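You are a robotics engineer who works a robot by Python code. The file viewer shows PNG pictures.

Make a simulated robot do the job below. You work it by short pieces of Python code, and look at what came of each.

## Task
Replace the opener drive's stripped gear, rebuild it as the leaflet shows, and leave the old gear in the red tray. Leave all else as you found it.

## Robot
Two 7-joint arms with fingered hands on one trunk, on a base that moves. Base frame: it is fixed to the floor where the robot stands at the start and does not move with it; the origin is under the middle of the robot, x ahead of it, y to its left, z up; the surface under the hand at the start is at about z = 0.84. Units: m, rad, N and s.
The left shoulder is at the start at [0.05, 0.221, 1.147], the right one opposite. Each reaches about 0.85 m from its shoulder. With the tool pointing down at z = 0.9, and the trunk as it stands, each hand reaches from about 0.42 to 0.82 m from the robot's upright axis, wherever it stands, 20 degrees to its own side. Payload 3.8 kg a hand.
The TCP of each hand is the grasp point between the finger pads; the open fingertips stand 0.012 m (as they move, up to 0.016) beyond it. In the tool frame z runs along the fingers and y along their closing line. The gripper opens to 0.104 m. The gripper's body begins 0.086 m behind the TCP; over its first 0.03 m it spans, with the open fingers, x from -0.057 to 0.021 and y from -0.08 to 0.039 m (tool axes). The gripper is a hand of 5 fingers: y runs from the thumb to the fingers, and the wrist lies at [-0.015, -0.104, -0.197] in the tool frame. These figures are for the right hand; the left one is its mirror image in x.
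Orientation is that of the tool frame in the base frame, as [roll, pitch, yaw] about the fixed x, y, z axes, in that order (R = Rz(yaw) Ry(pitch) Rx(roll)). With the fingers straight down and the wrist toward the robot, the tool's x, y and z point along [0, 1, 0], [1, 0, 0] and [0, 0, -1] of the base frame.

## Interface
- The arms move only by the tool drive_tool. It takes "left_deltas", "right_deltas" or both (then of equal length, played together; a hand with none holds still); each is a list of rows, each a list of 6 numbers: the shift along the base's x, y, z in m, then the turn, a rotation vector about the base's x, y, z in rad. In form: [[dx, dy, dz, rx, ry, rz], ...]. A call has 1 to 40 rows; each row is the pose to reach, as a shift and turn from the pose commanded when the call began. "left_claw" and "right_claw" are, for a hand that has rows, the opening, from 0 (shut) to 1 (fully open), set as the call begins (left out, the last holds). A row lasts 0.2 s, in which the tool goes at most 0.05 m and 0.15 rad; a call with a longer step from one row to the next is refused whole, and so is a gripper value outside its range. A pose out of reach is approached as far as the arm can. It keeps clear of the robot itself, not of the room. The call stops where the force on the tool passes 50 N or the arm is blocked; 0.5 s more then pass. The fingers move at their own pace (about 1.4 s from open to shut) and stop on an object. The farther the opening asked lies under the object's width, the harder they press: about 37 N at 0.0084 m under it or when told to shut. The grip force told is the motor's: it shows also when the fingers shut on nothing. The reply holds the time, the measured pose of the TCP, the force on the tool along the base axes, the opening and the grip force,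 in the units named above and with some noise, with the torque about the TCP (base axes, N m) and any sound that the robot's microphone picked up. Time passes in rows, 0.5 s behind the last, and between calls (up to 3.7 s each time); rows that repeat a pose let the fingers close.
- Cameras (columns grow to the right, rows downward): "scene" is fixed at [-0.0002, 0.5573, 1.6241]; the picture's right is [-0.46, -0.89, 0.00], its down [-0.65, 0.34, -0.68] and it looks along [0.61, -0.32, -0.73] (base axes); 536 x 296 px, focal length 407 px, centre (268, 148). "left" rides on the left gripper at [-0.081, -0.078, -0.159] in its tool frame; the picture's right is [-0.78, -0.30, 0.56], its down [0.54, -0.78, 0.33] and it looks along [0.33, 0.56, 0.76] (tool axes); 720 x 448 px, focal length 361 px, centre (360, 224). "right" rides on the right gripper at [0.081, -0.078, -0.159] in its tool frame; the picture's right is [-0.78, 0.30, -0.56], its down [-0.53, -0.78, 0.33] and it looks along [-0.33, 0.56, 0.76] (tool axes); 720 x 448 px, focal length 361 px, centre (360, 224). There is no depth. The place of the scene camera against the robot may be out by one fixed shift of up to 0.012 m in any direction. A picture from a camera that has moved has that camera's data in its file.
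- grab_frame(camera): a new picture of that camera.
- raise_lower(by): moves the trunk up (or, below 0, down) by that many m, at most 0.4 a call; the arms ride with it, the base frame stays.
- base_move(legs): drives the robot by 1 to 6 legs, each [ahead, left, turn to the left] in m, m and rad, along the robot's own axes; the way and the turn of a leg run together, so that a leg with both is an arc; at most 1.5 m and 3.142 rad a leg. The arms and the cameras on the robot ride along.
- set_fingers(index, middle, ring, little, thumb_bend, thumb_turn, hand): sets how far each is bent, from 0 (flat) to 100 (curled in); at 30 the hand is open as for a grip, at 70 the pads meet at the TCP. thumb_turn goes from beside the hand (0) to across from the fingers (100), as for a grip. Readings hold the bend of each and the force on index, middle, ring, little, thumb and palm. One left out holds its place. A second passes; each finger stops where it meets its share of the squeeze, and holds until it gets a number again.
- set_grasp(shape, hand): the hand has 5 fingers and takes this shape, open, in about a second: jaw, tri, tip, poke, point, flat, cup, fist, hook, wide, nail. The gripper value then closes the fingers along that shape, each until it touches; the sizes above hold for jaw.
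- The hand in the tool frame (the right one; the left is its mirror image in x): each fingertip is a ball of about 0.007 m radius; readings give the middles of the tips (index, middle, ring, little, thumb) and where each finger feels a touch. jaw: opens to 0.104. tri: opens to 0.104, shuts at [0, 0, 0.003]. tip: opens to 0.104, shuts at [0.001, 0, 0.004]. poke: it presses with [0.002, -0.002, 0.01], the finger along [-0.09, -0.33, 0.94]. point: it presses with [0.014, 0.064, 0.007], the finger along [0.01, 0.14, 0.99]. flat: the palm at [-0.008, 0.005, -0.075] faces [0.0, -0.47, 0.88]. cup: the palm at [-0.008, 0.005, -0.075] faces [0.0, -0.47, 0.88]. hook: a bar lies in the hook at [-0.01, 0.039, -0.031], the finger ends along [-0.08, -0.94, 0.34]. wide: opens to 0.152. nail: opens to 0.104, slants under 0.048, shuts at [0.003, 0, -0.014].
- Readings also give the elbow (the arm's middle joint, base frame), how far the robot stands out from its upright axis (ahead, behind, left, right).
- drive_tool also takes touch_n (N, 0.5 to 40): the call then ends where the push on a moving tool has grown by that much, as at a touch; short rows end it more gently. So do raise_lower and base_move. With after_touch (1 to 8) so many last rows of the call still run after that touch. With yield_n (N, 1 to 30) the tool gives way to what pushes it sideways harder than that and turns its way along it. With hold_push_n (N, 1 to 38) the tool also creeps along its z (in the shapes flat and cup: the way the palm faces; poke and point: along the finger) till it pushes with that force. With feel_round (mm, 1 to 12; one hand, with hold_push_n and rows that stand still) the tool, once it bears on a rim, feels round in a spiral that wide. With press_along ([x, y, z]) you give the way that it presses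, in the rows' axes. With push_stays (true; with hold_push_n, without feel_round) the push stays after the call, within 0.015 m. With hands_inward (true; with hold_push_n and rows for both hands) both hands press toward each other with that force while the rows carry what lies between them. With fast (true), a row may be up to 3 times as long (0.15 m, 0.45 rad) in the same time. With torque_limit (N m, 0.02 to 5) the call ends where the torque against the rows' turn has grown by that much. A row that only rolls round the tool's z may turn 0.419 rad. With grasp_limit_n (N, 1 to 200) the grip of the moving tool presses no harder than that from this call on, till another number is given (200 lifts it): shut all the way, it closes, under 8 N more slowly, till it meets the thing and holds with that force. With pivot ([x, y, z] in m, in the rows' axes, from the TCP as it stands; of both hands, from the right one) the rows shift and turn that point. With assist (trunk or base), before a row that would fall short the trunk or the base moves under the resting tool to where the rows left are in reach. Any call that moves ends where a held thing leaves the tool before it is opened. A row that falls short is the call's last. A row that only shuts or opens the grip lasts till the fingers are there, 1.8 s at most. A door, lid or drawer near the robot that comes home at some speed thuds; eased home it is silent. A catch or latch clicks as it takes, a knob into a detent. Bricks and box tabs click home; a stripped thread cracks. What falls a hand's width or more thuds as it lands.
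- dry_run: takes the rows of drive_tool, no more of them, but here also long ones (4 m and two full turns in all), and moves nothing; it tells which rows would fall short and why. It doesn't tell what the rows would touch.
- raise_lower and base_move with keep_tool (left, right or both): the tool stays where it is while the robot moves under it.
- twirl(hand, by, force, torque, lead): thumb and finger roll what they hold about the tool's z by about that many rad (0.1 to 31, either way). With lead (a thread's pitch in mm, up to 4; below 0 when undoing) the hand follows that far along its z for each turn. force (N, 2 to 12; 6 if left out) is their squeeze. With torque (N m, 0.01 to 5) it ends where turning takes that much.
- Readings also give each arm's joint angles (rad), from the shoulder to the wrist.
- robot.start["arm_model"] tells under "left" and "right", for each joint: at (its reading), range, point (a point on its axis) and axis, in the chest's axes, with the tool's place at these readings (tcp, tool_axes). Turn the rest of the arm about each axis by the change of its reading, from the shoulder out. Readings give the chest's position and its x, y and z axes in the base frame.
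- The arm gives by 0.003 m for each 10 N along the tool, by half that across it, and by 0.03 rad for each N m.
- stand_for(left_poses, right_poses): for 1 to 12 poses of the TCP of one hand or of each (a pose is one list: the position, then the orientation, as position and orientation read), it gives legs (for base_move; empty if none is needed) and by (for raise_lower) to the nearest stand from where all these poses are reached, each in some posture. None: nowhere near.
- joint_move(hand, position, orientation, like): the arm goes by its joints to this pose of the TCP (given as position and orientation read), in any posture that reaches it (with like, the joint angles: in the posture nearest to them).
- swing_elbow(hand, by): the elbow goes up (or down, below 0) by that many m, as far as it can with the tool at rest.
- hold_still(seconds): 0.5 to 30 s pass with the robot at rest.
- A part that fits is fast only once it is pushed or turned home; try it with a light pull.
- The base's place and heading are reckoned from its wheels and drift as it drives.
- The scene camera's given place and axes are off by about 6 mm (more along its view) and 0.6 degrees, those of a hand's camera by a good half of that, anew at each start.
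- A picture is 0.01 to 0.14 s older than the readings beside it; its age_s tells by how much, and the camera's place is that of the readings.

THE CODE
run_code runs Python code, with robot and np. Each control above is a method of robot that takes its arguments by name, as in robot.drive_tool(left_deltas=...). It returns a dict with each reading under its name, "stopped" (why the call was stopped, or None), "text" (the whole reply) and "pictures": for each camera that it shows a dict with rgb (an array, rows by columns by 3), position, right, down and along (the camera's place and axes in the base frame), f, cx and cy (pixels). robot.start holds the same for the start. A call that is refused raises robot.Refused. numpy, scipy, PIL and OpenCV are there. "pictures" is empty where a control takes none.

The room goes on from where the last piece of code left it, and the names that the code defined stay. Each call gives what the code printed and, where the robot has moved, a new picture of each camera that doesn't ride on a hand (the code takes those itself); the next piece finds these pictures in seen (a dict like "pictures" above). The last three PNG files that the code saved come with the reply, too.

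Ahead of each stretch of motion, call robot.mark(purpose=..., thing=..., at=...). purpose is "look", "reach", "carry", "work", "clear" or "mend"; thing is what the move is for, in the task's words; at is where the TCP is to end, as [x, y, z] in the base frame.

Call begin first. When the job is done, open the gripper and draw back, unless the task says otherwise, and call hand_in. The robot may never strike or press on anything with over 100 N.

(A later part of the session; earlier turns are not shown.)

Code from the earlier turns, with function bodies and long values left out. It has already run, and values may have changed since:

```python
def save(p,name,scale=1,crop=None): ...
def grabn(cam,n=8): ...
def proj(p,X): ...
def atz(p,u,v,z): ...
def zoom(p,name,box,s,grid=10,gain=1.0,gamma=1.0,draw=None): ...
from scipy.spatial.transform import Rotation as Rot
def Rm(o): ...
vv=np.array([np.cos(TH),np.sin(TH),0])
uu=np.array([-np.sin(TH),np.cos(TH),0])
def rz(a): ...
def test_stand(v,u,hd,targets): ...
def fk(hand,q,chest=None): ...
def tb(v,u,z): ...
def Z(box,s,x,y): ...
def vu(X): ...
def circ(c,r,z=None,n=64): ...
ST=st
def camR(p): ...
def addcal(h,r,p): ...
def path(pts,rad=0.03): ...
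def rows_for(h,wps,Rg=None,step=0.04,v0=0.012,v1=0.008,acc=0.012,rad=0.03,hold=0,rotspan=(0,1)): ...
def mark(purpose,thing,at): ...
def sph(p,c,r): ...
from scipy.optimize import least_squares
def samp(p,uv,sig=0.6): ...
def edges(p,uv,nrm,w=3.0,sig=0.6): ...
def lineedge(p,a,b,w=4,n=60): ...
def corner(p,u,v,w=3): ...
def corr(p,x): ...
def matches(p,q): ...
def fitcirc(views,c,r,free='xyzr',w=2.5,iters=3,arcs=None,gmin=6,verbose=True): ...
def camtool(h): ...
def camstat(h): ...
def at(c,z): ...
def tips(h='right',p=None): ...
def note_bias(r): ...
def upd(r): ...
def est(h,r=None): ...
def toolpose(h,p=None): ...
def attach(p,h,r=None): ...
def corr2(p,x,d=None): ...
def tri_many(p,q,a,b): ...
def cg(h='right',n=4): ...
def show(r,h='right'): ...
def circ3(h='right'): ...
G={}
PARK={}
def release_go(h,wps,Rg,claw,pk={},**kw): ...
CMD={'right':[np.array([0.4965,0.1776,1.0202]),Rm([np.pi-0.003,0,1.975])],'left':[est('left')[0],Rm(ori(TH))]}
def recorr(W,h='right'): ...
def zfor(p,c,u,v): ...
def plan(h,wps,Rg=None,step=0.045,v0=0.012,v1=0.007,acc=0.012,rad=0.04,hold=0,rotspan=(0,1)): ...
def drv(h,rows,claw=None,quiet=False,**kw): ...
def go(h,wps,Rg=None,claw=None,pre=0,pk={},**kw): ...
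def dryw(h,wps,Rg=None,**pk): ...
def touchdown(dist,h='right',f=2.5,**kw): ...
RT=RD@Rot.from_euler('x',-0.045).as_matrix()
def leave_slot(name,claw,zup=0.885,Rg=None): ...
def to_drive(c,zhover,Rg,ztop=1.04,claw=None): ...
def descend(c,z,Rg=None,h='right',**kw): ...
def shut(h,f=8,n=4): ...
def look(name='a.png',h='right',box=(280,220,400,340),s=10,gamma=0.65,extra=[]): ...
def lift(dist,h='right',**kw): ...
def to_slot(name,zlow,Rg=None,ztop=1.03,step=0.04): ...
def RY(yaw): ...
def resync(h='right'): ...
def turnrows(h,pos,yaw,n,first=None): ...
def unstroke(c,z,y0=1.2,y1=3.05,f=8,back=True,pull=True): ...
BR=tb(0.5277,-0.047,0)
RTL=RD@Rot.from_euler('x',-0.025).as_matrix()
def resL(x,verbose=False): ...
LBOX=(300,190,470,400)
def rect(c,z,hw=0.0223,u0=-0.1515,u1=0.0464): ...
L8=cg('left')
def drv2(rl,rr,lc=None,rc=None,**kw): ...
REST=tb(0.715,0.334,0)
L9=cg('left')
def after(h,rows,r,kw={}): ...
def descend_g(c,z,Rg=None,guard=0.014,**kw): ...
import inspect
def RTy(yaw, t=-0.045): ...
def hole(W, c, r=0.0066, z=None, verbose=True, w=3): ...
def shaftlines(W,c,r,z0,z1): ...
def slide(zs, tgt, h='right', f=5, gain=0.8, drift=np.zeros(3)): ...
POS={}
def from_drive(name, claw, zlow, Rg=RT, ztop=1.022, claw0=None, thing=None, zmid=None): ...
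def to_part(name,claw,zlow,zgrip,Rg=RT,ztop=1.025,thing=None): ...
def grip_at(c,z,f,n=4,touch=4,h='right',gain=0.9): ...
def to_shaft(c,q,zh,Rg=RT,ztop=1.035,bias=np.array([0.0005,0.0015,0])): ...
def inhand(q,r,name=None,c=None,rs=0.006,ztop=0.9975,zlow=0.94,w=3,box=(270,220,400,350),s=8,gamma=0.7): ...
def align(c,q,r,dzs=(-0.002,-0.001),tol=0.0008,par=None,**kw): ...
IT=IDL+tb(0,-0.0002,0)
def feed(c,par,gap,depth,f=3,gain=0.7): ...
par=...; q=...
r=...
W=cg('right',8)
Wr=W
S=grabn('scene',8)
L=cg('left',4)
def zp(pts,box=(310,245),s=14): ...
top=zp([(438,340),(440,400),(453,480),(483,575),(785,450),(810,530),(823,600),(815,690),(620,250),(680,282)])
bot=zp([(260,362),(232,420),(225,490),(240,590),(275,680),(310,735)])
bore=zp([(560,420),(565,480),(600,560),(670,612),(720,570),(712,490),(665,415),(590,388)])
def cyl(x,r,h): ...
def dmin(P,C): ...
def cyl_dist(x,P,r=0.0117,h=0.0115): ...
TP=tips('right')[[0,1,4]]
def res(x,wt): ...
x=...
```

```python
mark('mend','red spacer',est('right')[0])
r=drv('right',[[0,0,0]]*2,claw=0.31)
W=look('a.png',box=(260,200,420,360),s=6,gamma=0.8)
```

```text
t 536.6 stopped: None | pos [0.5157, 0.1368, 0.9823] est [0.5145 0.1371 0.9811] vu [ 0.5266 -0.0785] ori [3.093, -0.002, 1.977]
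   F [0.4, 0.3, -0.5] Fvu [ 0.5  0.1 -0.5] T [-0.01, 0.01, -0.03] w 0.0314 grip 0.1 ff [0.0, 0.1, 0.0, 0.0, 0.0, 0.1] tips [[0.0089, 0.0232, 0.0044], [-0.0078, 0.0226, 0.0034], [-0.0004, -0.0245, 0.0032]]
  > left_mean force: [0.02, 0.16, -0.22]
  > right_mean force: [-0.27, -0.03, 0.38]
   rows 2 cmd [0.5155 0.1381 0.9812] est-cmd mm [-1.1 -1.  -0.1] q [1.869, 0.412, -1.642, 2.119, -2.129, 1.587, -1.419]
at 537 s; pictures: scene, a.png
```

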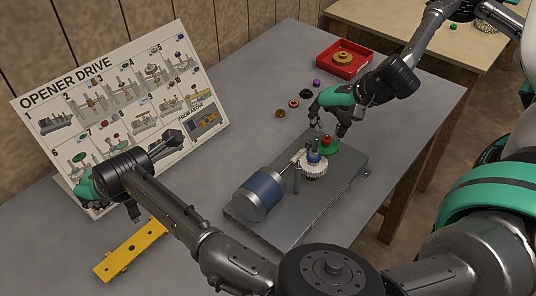

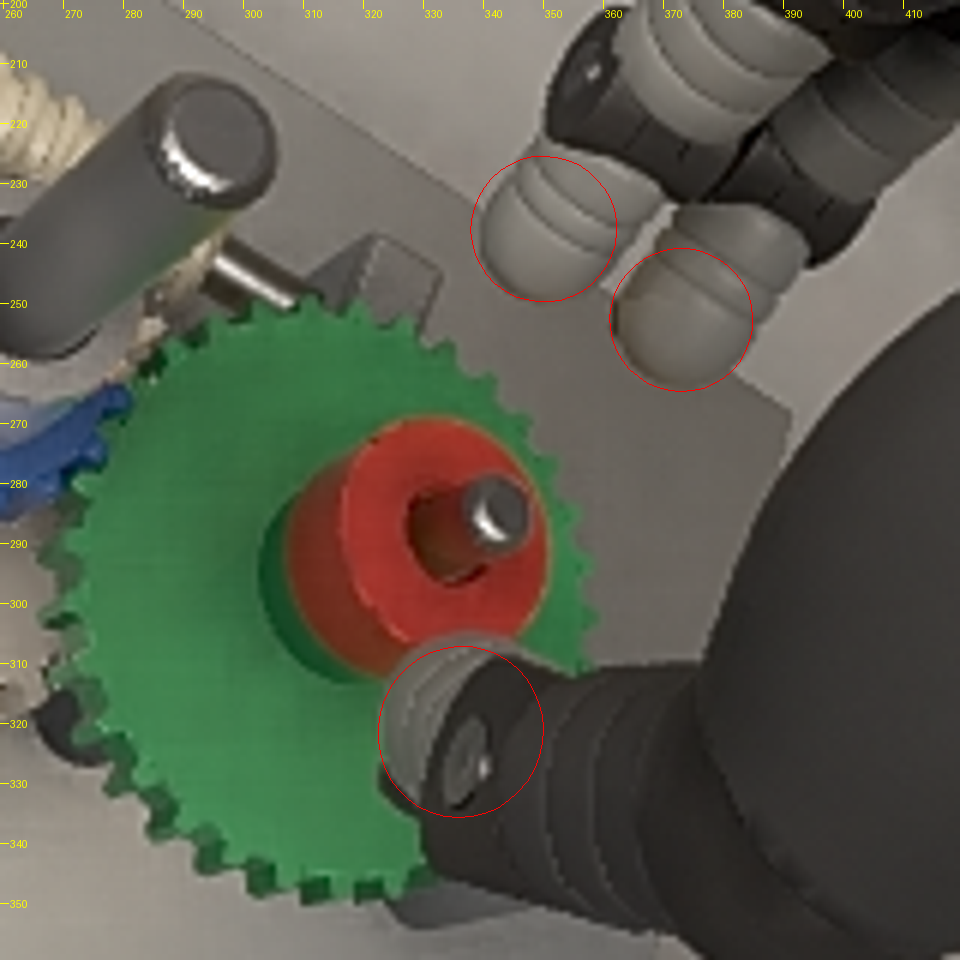

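```python
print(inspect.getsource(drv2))
Lb=G['bridge']['W']; print(vu(G['bridge']['p']),G['bridge']['cmd'][0],Rot.from_matrix(G['bridge']['R']).as_euler('xyz'), vu(PARK['bridge']['p']))
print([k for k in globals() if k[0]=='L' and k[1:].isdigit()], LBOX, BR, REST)
L=cg('left',8); L12=L
zoom(Lb,'a.png',(300,150,620,380),4,gamma=0.8)
zoom(L,'b.png',(340,220,620,400),5,gamma=0.8)
```

```text
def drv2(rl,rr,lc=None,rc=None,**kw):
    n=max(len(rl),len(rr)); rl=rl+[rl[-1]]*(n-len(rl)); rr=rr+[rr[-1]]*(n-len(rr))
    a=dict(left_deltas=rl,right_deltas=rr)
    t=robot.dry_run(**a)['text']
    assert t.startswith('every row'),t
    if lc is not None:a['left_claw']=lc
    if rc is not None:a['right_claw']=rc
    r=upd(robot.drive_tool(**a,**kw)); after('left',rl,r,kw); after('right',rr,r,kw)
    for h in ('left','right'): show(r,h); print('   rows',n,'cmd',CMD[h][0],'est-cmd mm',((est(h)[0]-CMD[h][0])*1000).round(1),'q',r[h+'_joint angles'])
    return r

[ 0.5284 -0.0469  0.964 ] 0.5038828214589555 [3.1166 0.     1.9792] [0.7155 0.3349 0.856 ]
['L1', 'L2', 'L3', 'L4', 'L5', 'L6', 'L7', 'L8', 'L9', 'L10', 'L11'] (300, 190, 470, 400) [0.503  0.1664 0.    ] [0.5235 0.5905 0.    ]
at 537 s; pictures: a.png, b.png
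```

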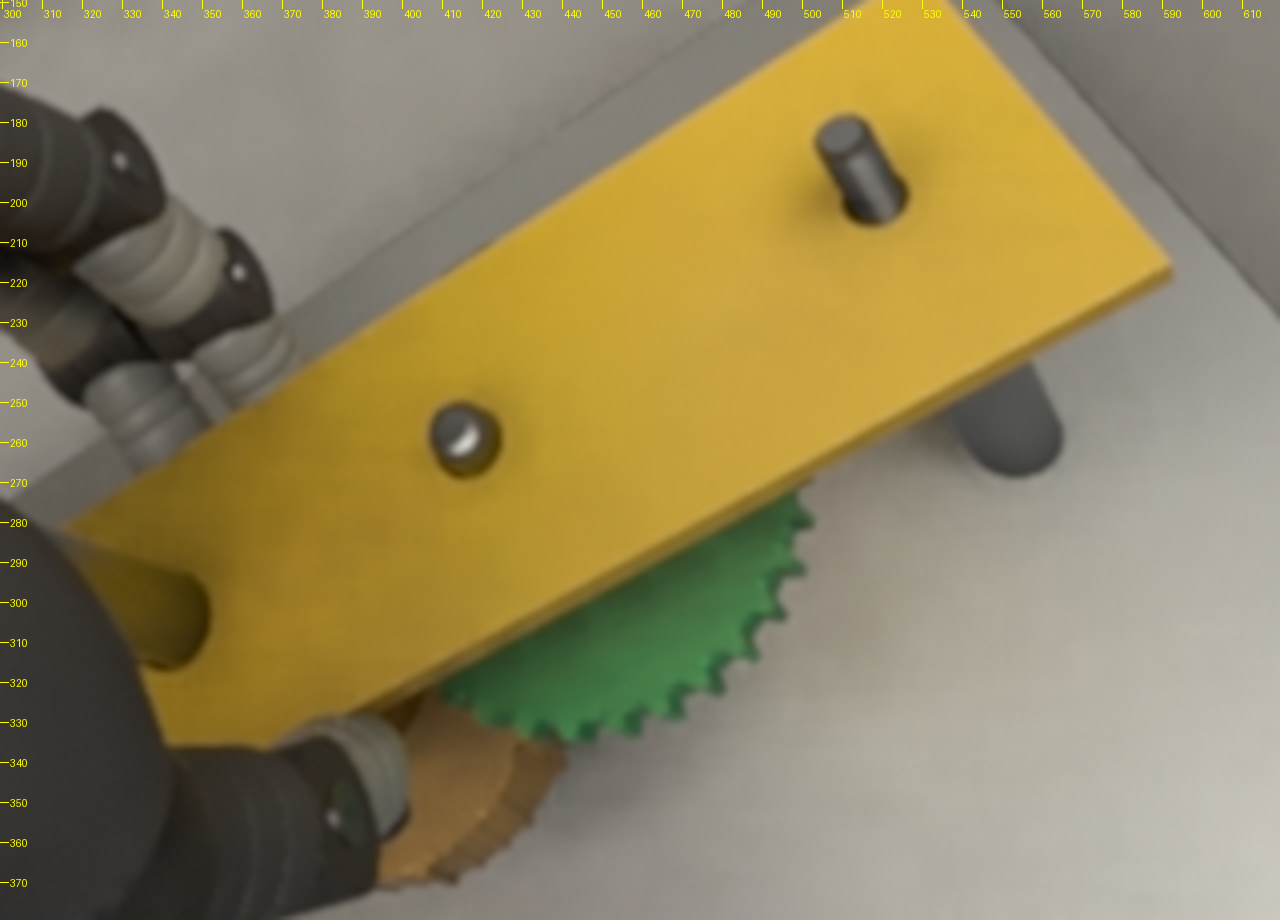

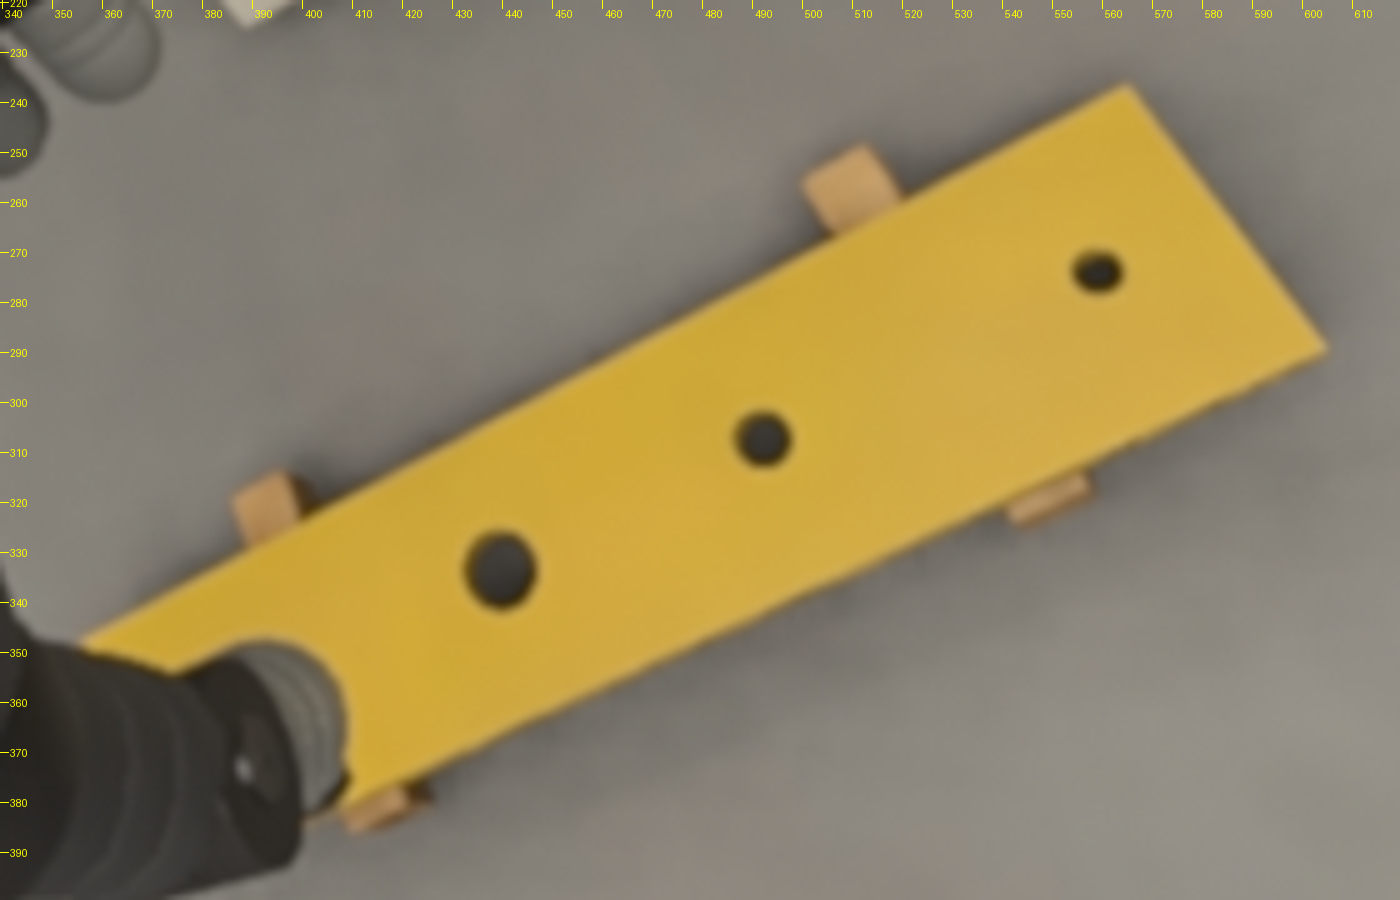

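```python
B0=np.array([vv,uu,[0,0,1.]]).T
BM=dict(hw=0.0223,end=-0.1177,ui=-0.047,ur=-0.100,rm=0.0067,ri=0.0047,rr=0.0037)
def bpts(m,which):
    out={}
    a=np.linspace(0,2*np.pi,32,endpoint=False)
    for k,u,r_ in (('m',0,m['rm']),('i',m['ui'],m['ri']),('r',m['ur'],m['rr'])):
        out[k]=(np.stack([r_*np.cos(a),u+r_*np.sin(a),0*a],1),np.stack([-np.sin(a),np.cos(a),0*a],1))
    us=np.linspace(-0.028,-0.112,36)
    out['far']=(np.stack([0*us+m['hw'],us,0*us],1),np.tile([0,1.,0],(36,1)))
    out['near']=(np.stack([0*us-m['hw'],us,0*us],1),np.tile([0,1.,0],(36,1)))
    vs=np.linspace(-0.019,0.019,24)
    out['end']=(np.stack([vs,0*vs+m['end'],0*vs],1),np.tile([1.,0,0],(24,1)))
    return np.concatenate([out[k][0] for k in which]),np.concatenate([out[k][1] for k in which])
def bw(x,P): return B0@x[:3]+(np.atleast_2d(P)@Rot.from_rotvec(x[3:6]).as_matrix().T)@B0.T
def bfit(V,x,which=('m','i','r','far','near','end'),free=(0,1,2,3,4,5),mfree=(),m=None,ws=(4,2.5,1.6,1.6),prior=None,name=None,box=(300,130,620,400),s=4):
    m=dict(m or BM); x=np.array(x,float); free=list(free); x0=x.copy()
    for w in ws:
        P,T=bpts(m,which); uv=proj(V,bw(x,P)); tg=proj(V,bw(x,P+1e-4*T))-uv; tg/=np.linalg.norm(tg,axis=1)[:,None]; nr=np.stack([-tg[:,1],tg[:,0]],1)
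        e,g,t=edges(V,uv,nr,w); ok=g>5
        def rs(y):
            xx=x.copy(); xx[free]=y[:len(free)]; mm=dict(m); mm.update(zip(mfree,y[len(free):]))
            o=(((proj(V,bw(xx,bpts(mm,which)[0]))-e)*nr).sum(1))[ok]
            return o if prior is None else np.r_[o,prior(xx)]
        so=least_squares(rs,np.r_[x[free],[m[k] for k in mfree]],x_scale=0.001,loss='cauchy',f_scale=0.3)
        x[free]=so.x[:len(free)]; m.update(zip(mfree,so.x[len(free):]))
    print('bridge main hole',x[:3].round(4),'rot(deg about v,u,z)',np.degrees(x[3:]).round(2),'NR hole',vu(bw(x,[0,m['ur'],0])[0]),'med',np.median(np.abs(so.fun)).round(2),{k:round(m[k],5) for k in mfree})
    if name: zoom(V,name,box,s,gamma=0.8,draw=[(bw(x,bpts(m,(k,))[0]),(255,0,0)) for k in which])
    return x,m
c=vu(atz(L12,439.6,333.3,0.8555)); print(c, vu(atz(L12,558.8,273.5,0.8555)))
xb,BM=bfit(L12,np.r_[c,0,0,0],free=(0,1,5),mfree=('hw','end','ui','ur','rm','ri','rr'),name='a.png',box=(340,220,620,400),s=5)
xg,_=bfit(Lb,np.r_[0.5278,-0.0338,0.9645,0,0,0],which=('far','near','end'),free=(0,1,2,5),name='b.png')
for px,z in (((510.6,182.6),0.980),((414,256.5),0.968),((518,197.6),0.9645),((415.5,259.5),0.9645)): print(vu(atz(Lb,*px,z)))
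```

```text
[0.7127 0.3501 0.8555] [0.7121 0.2496 0.8555]
bridge main hole [0.7125 0.3503 0.8555] rot(deg about v,u,z) [ 0.    0.   -0.44] NR hole [0.7117 0.2496 0.8555] med 0.1 {'hw': np.float64(0.02235), 'end': np.float64(-0.11895), 'ui': np.float64(-0.0473), 'ur': np.float64(-0.10062), 'rm': np.float64(0.00618), 'ri': np.float64(0.00418), 'rr': np.float64(0.00305)}
bridge main hole [ 0.5285 -0.0322  0.9634] rot(deg about v,u,z) [ 0.    0.   -0.06] NR hole [ 0.5284 -0.1328  0.9634] med 0.09 {}
[ 0.5282 -0.1334  0.98  ]
[ 0.5286 -0.0798  0.968 ]
[ 0.5286 -0.1331  0.9645]
[ 0.5286 -0.0788  0.9645]
at 537 s; pictures: a.png, b.png
```

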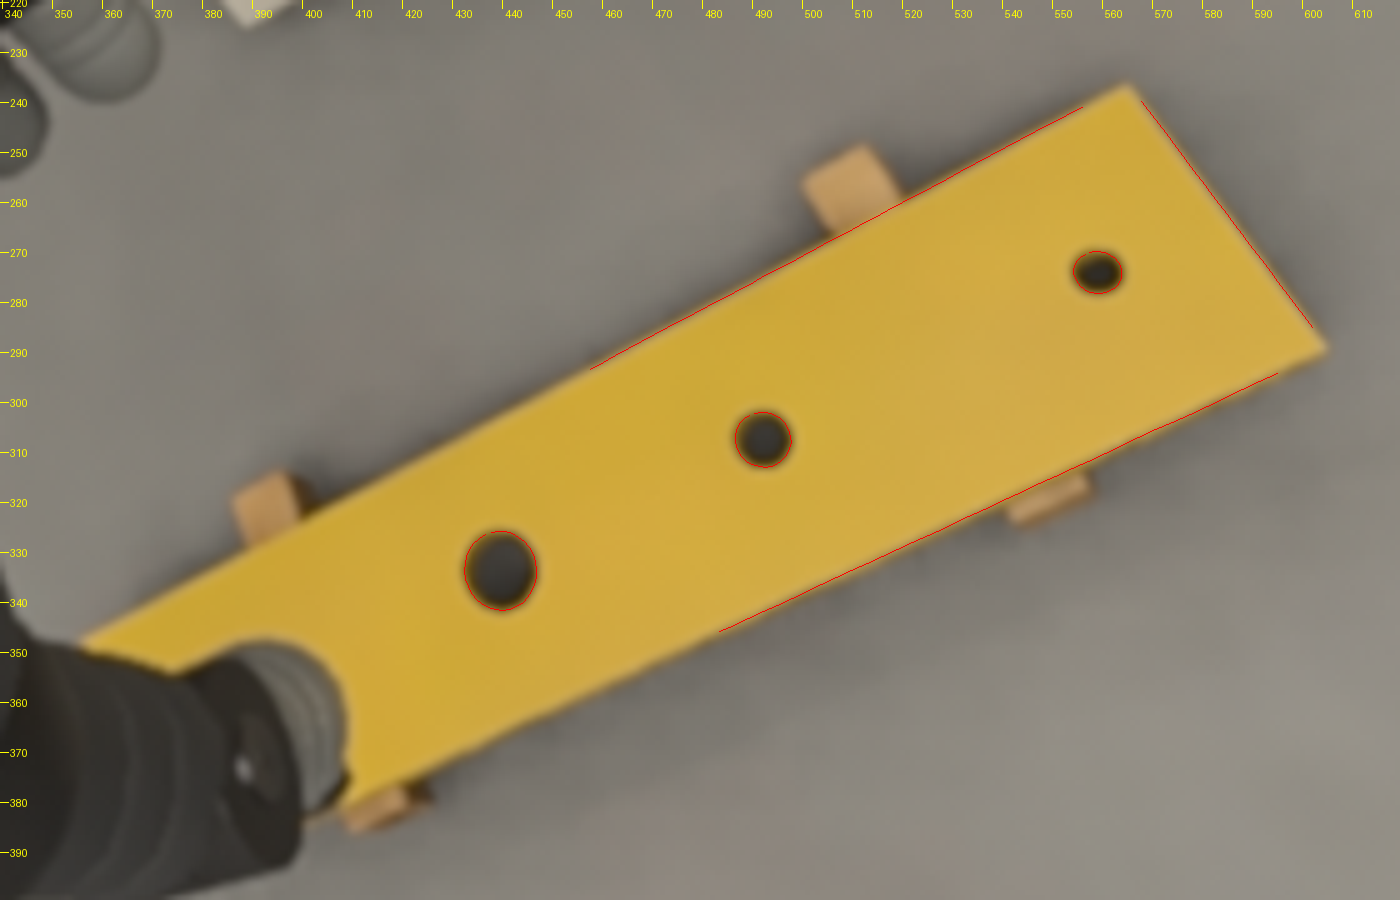

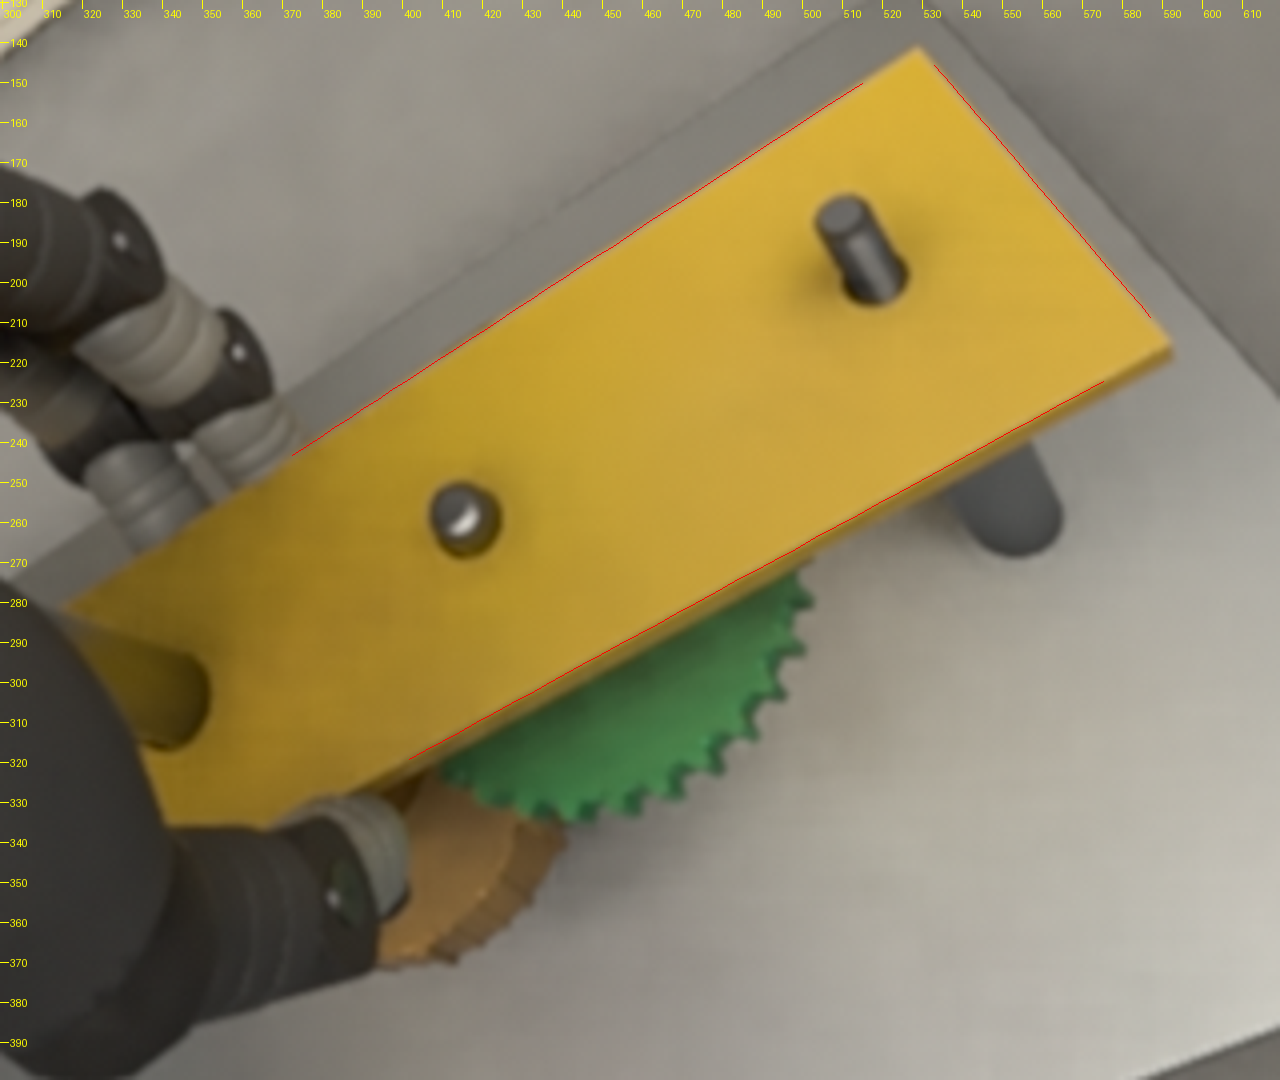

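```python
for k in ('hw','end','ui','ur'): BM[k]*=0.994
BM.update(rm=0.0063,ri=0.0043,rr=0.0032)
xg,_=bfit(Lb,xg,which=('far','near','end'),free=(0,1,2,5))
tp,Rt=Lb['tool']; qb=Rt.T@(B0@xg[:3]-tp); print('main hole in tool',qb)
xb,_=bfit(L12,xb,free=(0,1,2,5))
POS['nutL']=atz(PARK['nutL']['W2'],330,286.5,0.8565); POS['nutR']=atz(PARK['nutR']['W2'],323.3,288.8,0.8565); print(vu(POS['nutL']),vu(POS['nutR']))
def RL(dyaw): return Rot.from_rotvec([0,0,dyaw]).as_matrix()@RTL
Rb=RL(xb[5]); gb=B0@xb[:3]-Rb@qb; print('grip',vu(gb))
p=CMD['right'][0]; c=POS['nutR']
wr=[at(p,1.015),at(p+(c-p)*0.55,1.005),at(c,0.93),at(c,0.882)]
rr=plan('right',wr,RT,step=0.045,rad=0.025,v0=0.01,v1=0.006)
rl=plan('left',[at(gb,0.93),at(gb,0.876)],Rb,step=0.014,v0=0.006,acc=0.004,v1=0.005)
print(len(rl),len(rr))
mark('reach','bridge',gb)
r=drv2(rl,rr,0.58,0.43)
L=cg('left',6); L13=L
xb,_=bfit(L,xb,which=('i','r','far','near','end'),free=(0,1,2,5),name='a.png')
W=look('b.png',box=(270,220,400,350),s=8,gamma=0.8,extra=[(circ(POS['nutR'],0.0035),(0,255,0))])
```

```text
bridge main hole [ 0.528  -0.0328  0.9644] rot(deg about v,u,z) [ 0.    0.   -0.04] NR hole [ 0.5279 -0.1328  0.9644] med 0.09 {}
main hole in tool [ 0.0141 -0.0004 -0.0003]
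bridge main hole [0.712  0.3497 0.8571] rot(deg about v,u,z) [ 0.    0.   -0.43] NR hole [0.7113 0.2497 0.8571] med 0.11 {}
[ 0.7308 -0.1797  0.8565] [ 0.638  -0.369   0.8565]
grip [0.7124 0.3356 0.8568]
10 13
t 539.5 stopped: None | pos [0.5211, 0.5898, 0.877] est [0.52   0.5907 0.8761] vu [0.7119 0.3356] ori [3.115, -0.004, 1.969]
   F [-0.2, 0.1, 0.2] Fvu [-0.1  0.2  0.2] T [0.01, 0.0, 0.02] w 0.0599 grip 0.1 ff [0.1, 0.0, 0.0, 0.1, 0.0, 0.1] tips [[-0.0085, 0.0372, 0.0039], [0.009, 0.0368, 0.004], [-0.0004, -0.0381, 0.0037]]
   rows 13 cmd [0.5205 0.5909 0.876 ] est-cmd mm [-0.5 -0.2  0.1] q [-0.937, 2.101, 0.574, 1.365, 1.815, -0.436, 0.206]
t 539.5 stopped: None | pos [0.7314, -0.085, 0.8825] est [ 0.731  -0.0846  0.8813] vu [ 0.6373 -0.3679] ori [3.094, 0.0, 1.979]
   F [0.0, 0.5, -0.2] Fvu [ 0.2  0.5 -0.2] T [0.01, 0.03, 0.02] w 0.0425 grip 0.0 ff [0.1, 0.0, 0.0, 0.1, 0.0, 0.0] tips [[0.0094, 0.0294, 0.0036], [-0.0072, 0.0289, 0.004], [0.0006, -0.0299, 0.0033]]
   rows 13 cmd [ 0.732  -0.0852  0.882 ] est-cmd mm [-1.   0.7 -0.7] q [1.667, 1.206, -1.763, 2.0, -2.283, 0.944, -2.079]
bridge main hole [0.7135 0.3499 0.8563] rot(deg about v,u,z) [ 0.    0.   -0.48] NR hole [0.7126 0.2499 0.8563] med 0.11 {}
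at 540 s; pictures: scene, a.png, b.png
```

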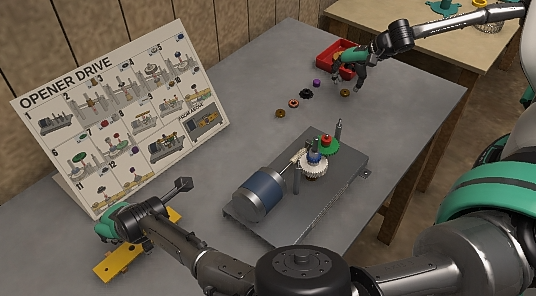

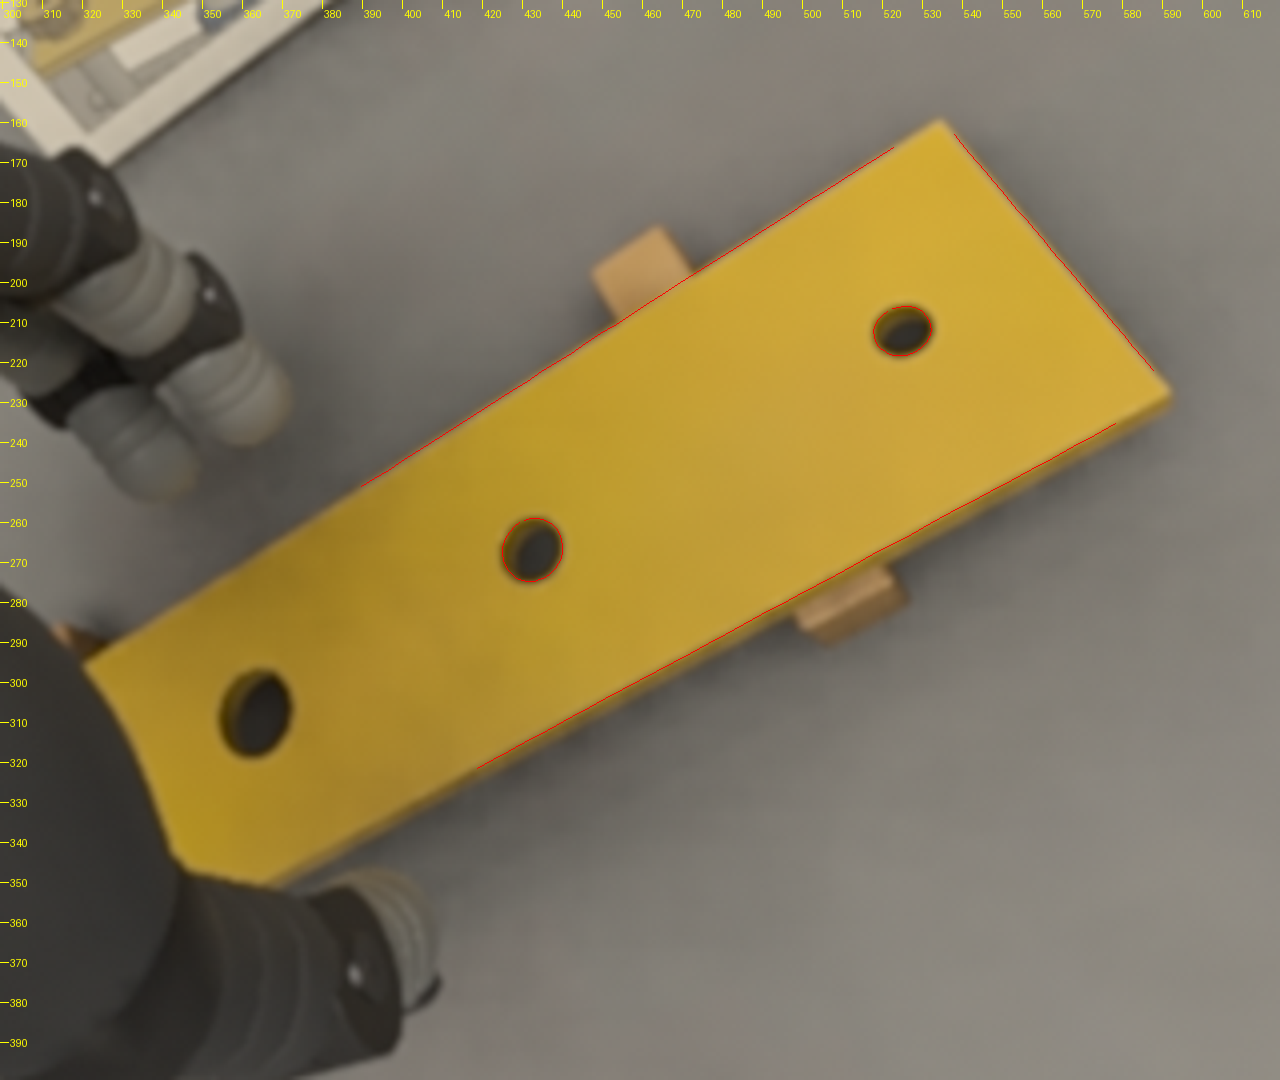

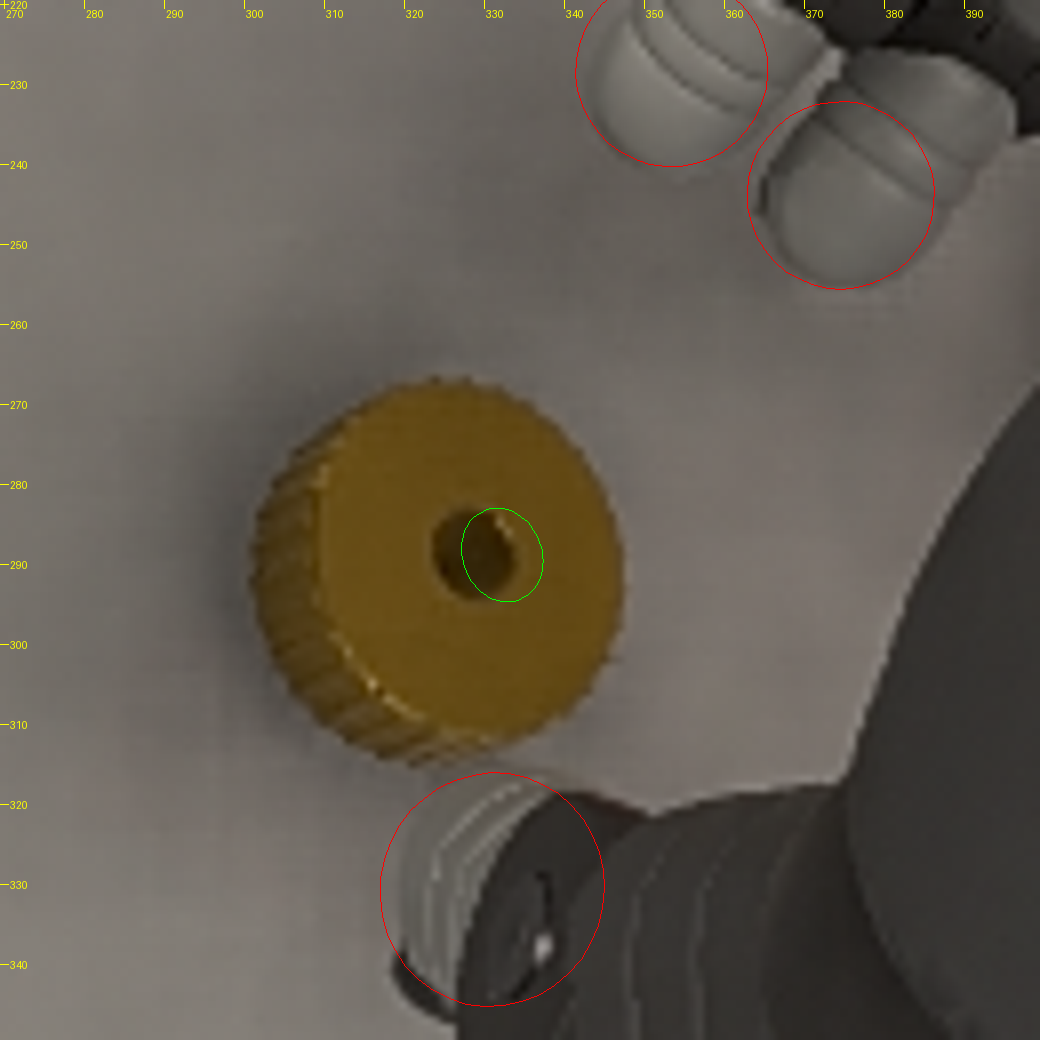

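```python
gb=B0@xb[:3]-Rb@qb; print(vu(gb))
e=est('left')[0]; d=gb-e
r=drv('left',[d*0.3,d*0.6,d*0.85,d],touch_n=4)
L=cg('left',6); L14=L
xb2,_=bfit(L,xb,which=('i','r','far','near','end'),free=(0,1,2,5),name='a.png')
tp,Rt=L['tool']; q_=Rt.T@(B0@xb2[:3]-tp); print('in tool',(q_*1000).round(1),'want',(qb*1000).round(1))
```

```text
[0.7138 0.3358 0.856 ]
t 540.9 stopped: None | pos [0.5203, 0.5928, 0.8562] est [0.5203 0.5935 0.8567] vu [0.7132 0.338 ] ori [3.115, -0.004, 1.969]
   F [0.0, 0.7, -0.3] Fvu [ 0.3  0.6 -0.3] T [0.01, 0.0, 0.01] w 0.0599 grip 0.0 ff [0.0, 0.0, 0.0, 0.1, 0.0, 0.1] tips [[-0.0085, 0.0372, 0.0039], [0.009, 0.0368, 0.004], [-0.0004, -0.0381, 0.0037]]
   rows 4 cmd [0.5222 0.5919 0.8559] est-cmd mm [-2.   1.6  0.8] q [-1.002, 2.115, 0.59, 1.332, 1.836, -0.396, 0.185]
bridge main hole [0.7137 0.3496 0.8559] rot(deg about v,u,z) [ 0.    0.   -0.46] NR hole [0.7129 0.2496 0.8559] med 0.2 {}
in tool [11.6  0.4  0.8] want [14.1 -0.4 -0.3]
at 541 s; pictures: scene, a.png
```

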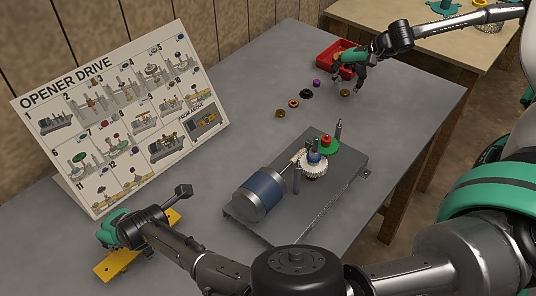

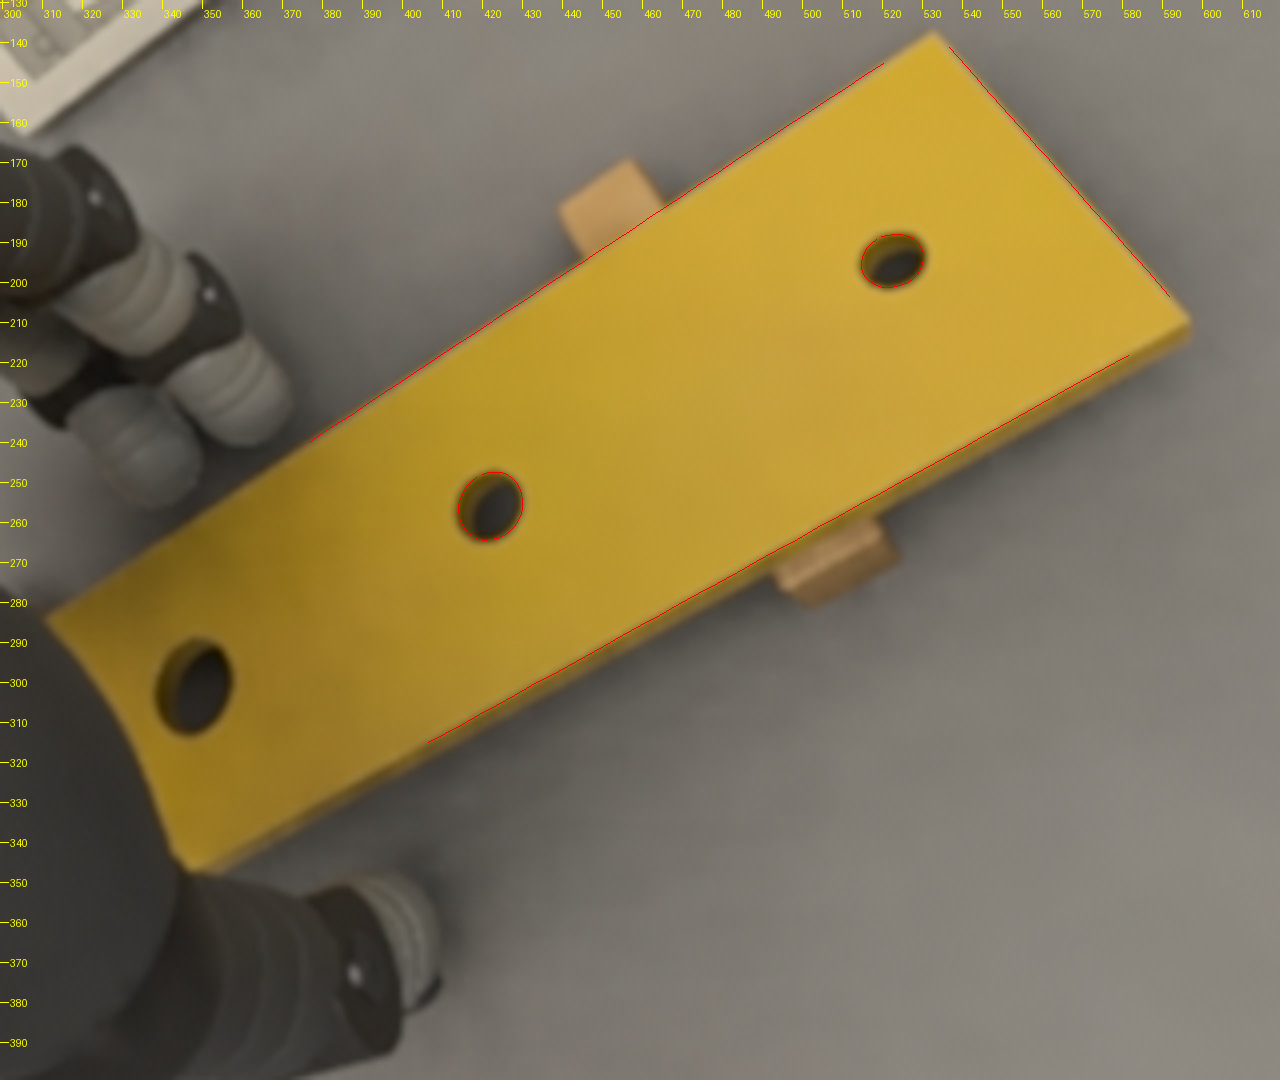

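```python
d=tb(0.0007,-0.0032,-0.0015)
r=drv('left',[d],claw=0.52,quiet=True)
L=cg('left',6)
xb2,_=bfit(L,xb2,which=('i','r','far','near','end'),free=(0,1,2,5))
tp,Rt=L['tool']; q_=Rt.T@(B0@xb2[:3]-tp); print('in tool',(q_*1000).round(1),'want',(qb*1000).round(1),vu(tp))
if abs(q_[2]-qb[2])<0.0009 and 0.013<q_[0]<0.0158:
    r=shut('left',15,4)
    L=cg('left',6); L15=L
    xb2,_=bfit(L,xb2,which=('i','r','far','near','end'),free=(0,1,2,5),name='a.png')
    tp,Rt=L['tool']; q_=Rt.T@(B0@xb2[:3]-tp); print('in tool',(q_*1000).round(1))
```

```text
bridge main hole [0.7137 0.3497 0.8563] rot(deg about v,u,z) [ 0.    0.   -0.44] NR hole [0.7129 0.2496 0.8563] med 0.2 {}
in tool [15.5 -0.9 -1.3] want [14.1 -0.4 -0.3] [0.7144 0.3342 0.855 ]
at 542 s; pictures: scene
```

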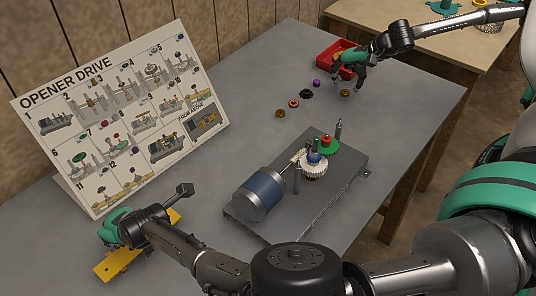

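```python
d=tb(0,0.0005,0.0004)
r=drv('left',[d]*4,claw=0.0,grasp_limit_n=15)
L=cg('left',6); L15=L
xb2,_=bfit(L,xb2,which=('i','r','far','near','end'),free=(0,1,2,5),name='a.png')
tp,Rt=L['tool']; q_=Rt.T@(B0@xb2[:3]-tp); print('in tool',(q_*1000).round(1))
xb3,_=bfit(L,xb2,which=('i','r','far','near','end'))
for nm in ('L8','L9','L10'):
    V_=globals()[nm]; print(nm,vu(V_['tool'][0]))
```

```text
t 543.4 stopped: None | pos [0.5223, 0.5902, 0.8553] est [0.5224 0.5909 0.8554] vu [0.7141 0.3348] ori [3.115, -0.004, 1.969]
   F [-0.2, -0.5, 0.0] Fvu [-0.4 -0.4  0. ] T [-0.02, 0.02, 0.0] w 0.0377 grip 15.2 ff [7.0, 6.7, 0.0, 0.0, 13.9, 0.1] tips [[-0.0089, 0.0252, 0.0035], [0.0094, 0.0248, 0.0042], [0.0003, -0.0278, 0.0028]]
  > left_mean force: [-0.51, 0.27, -0.04]
  > left_touch: [[-0.0093, 0.0212, 0.0044], [0.0086, 0.021, 0.0042], -, -, [-0.0003, -0.0239, 0.0026]]
  > right_mean force: [0.28, 0.19, 0.0]
   rows 4 cmd [0.5239 0.5897 0.8548] est-cmd mm [-1.5  1.2  0.6] q [-1.004, 2.124, 0.586, 1.333, 1.831, -0.391, 0.201]
bridge main hole [0.7133 0.3498 0.8561] rot(deg about v,u,z) [ 0.    0.   -0.77] NR hole [0.712  0.2498 0.8561] med 0.2 {}
in tool [15.  -0.9 -0.7]
bridge main hole [0.7131 0.3499 0.8567] rot(deg about v,u,z) [-0.06  0.97 -0.82] NR hole [0.7117 0.2499 0.8568] med 0.1 {}
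L8 [ 0.5284 -0.0479  1.0258]
L9 [0.7146 0.3342 0.8839]
L10 [0.7155 0.3349 0.856 ]
at 543 s; pictures: scene, a.png
```

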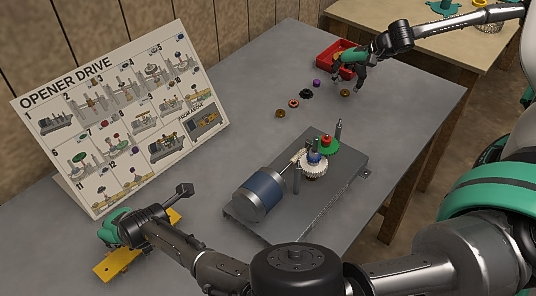

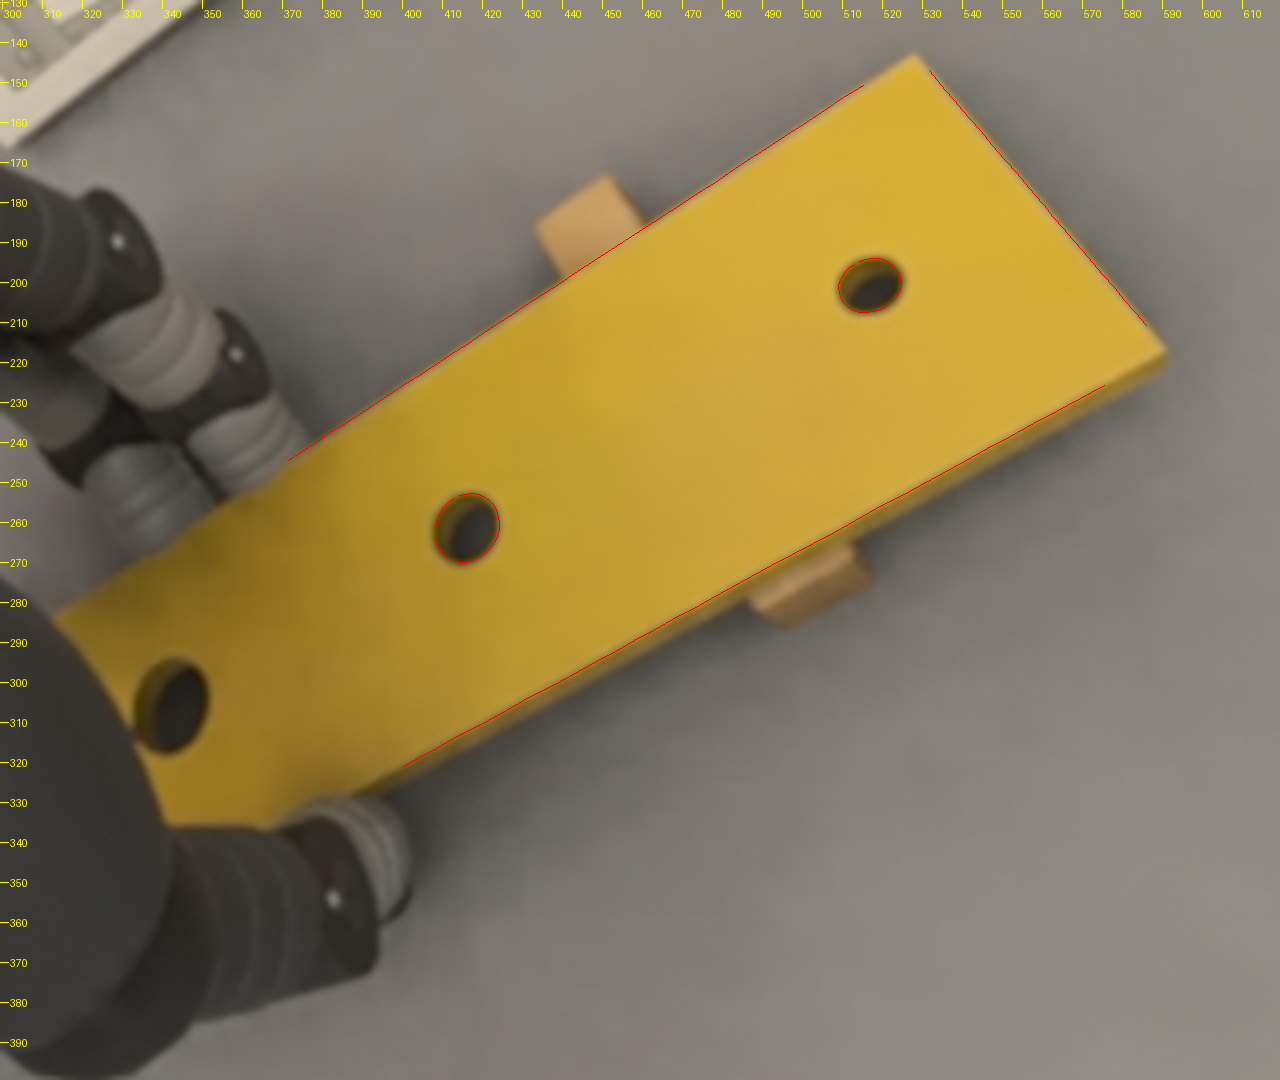

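```python
def intool(V,x):
    tp,Rt=V['tool']; return Rt.T@(B0@x[:3]-tp), Rt.T@B0@Rot.from_rotvec(x[3:6]).as_matrix()
def fromtool(V,qR):
    tp,Rt=V['tool']; return np.r_[B0.T@(tp+Rt@qR[0]),Rot.from_matrix(B0.T@Rt@qR[1]).as_rotvec()]
qR=intool(L15,xb2)
WH=('m','i','r','far','near','end')
def btrack(V,qR,name=None,which=WH,ws=(5,3,1.6,1.6),wp=1.0):
    x0=fromtool(V,qR)
    x,_=bfit(V,x0,which=which,name=name,ws=ws,prior=lambda xx:np.array([(xx[4]-x0[4])*10*wp,(xx[2]-x0[2])*200*wp]))
    q2=intool(V,x); print('   in tool',(q2[0]*1000).round(1),'TCP',vu(V['tool'][0])); return x,q2
for V_ in (L8,L9): btrack(V_,qR)
mark('carry','bridge',tb(0.5284,-0.048,0.964))
r=lift(0.02,'left')
L=cg('left',4); L16=L
x,qR2=btrack(L,qR,'a.png')
zoom(L8,'b.png',(300,130,620,400),4,gamma=0.8)
```

```text
bridge main hole [ 0.5275 -0.0337  1.0272] rot(deg about v,u,z) [ 2.55  1.87 -0.35] NR hole [ 0.5268 -0.1336  1.0228] med 0.12 {}
   in tool [14.3 -0.9 -1.4] TCP [ 0.5284 -0.0479  1.0258]
bridge main hole [0.7137 0.3485 0.8857] rot(deg about v,u,z) [ 3.57  0.51 -1.2 ] NR hole [0.7116 0.2487 0.8795] med 0.1 {}
   in tool [14.3 -0.9 -1.8] TCP [0.7146 0.3342 0.8839]
t 544.4 stopped: None | pos [0.5234, 0.5886, 0.8747] est [0.5221 0.5898 0.8743] vu [0.7134 0.3339] ori [3.115, -0.004, 1.969]
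   F [0.3, 0.9, -3.2] Fvu [ 0.6  0.7 -3.2] T [-0.02, 0.01, -0.01] w 0.037 grip 14.3 ff [6.8, 6.7, 0.0, 0.1, 13.4, 0.0] tips [[-0.0089, 0.0252, 0.0035], [0.0094, 0.0248, 0.0042], [0.0003, -0.0278, 0.0028]]
  > left_touch: [[-0.0088, 0.0213, 0.0048], [0.0089, 0.0207, 0.004], -, -, [0.0002, -0.0228, 0.0032]]
   rows 4 cmd [0.5239 0.5897 0.8748] est-cmd mm [-1.8  0.1 -0.6] q [-0.946, 2.108, 0.579, 1.36, 1.817, -0.435, 0.208]
bridge main hole [0.7123 0.3488 0.8759] rot(deg about v,u,z) [ 2.96  0.87 -0.63] NR hole [0.7112 0.249  0.8707] med 0.1 {}
   in tool [14.9 -1.2 -1.6] TCP [0.7134 0.3339 0.8743]
at 544 s; pictures: scene, a.png, b.png
```

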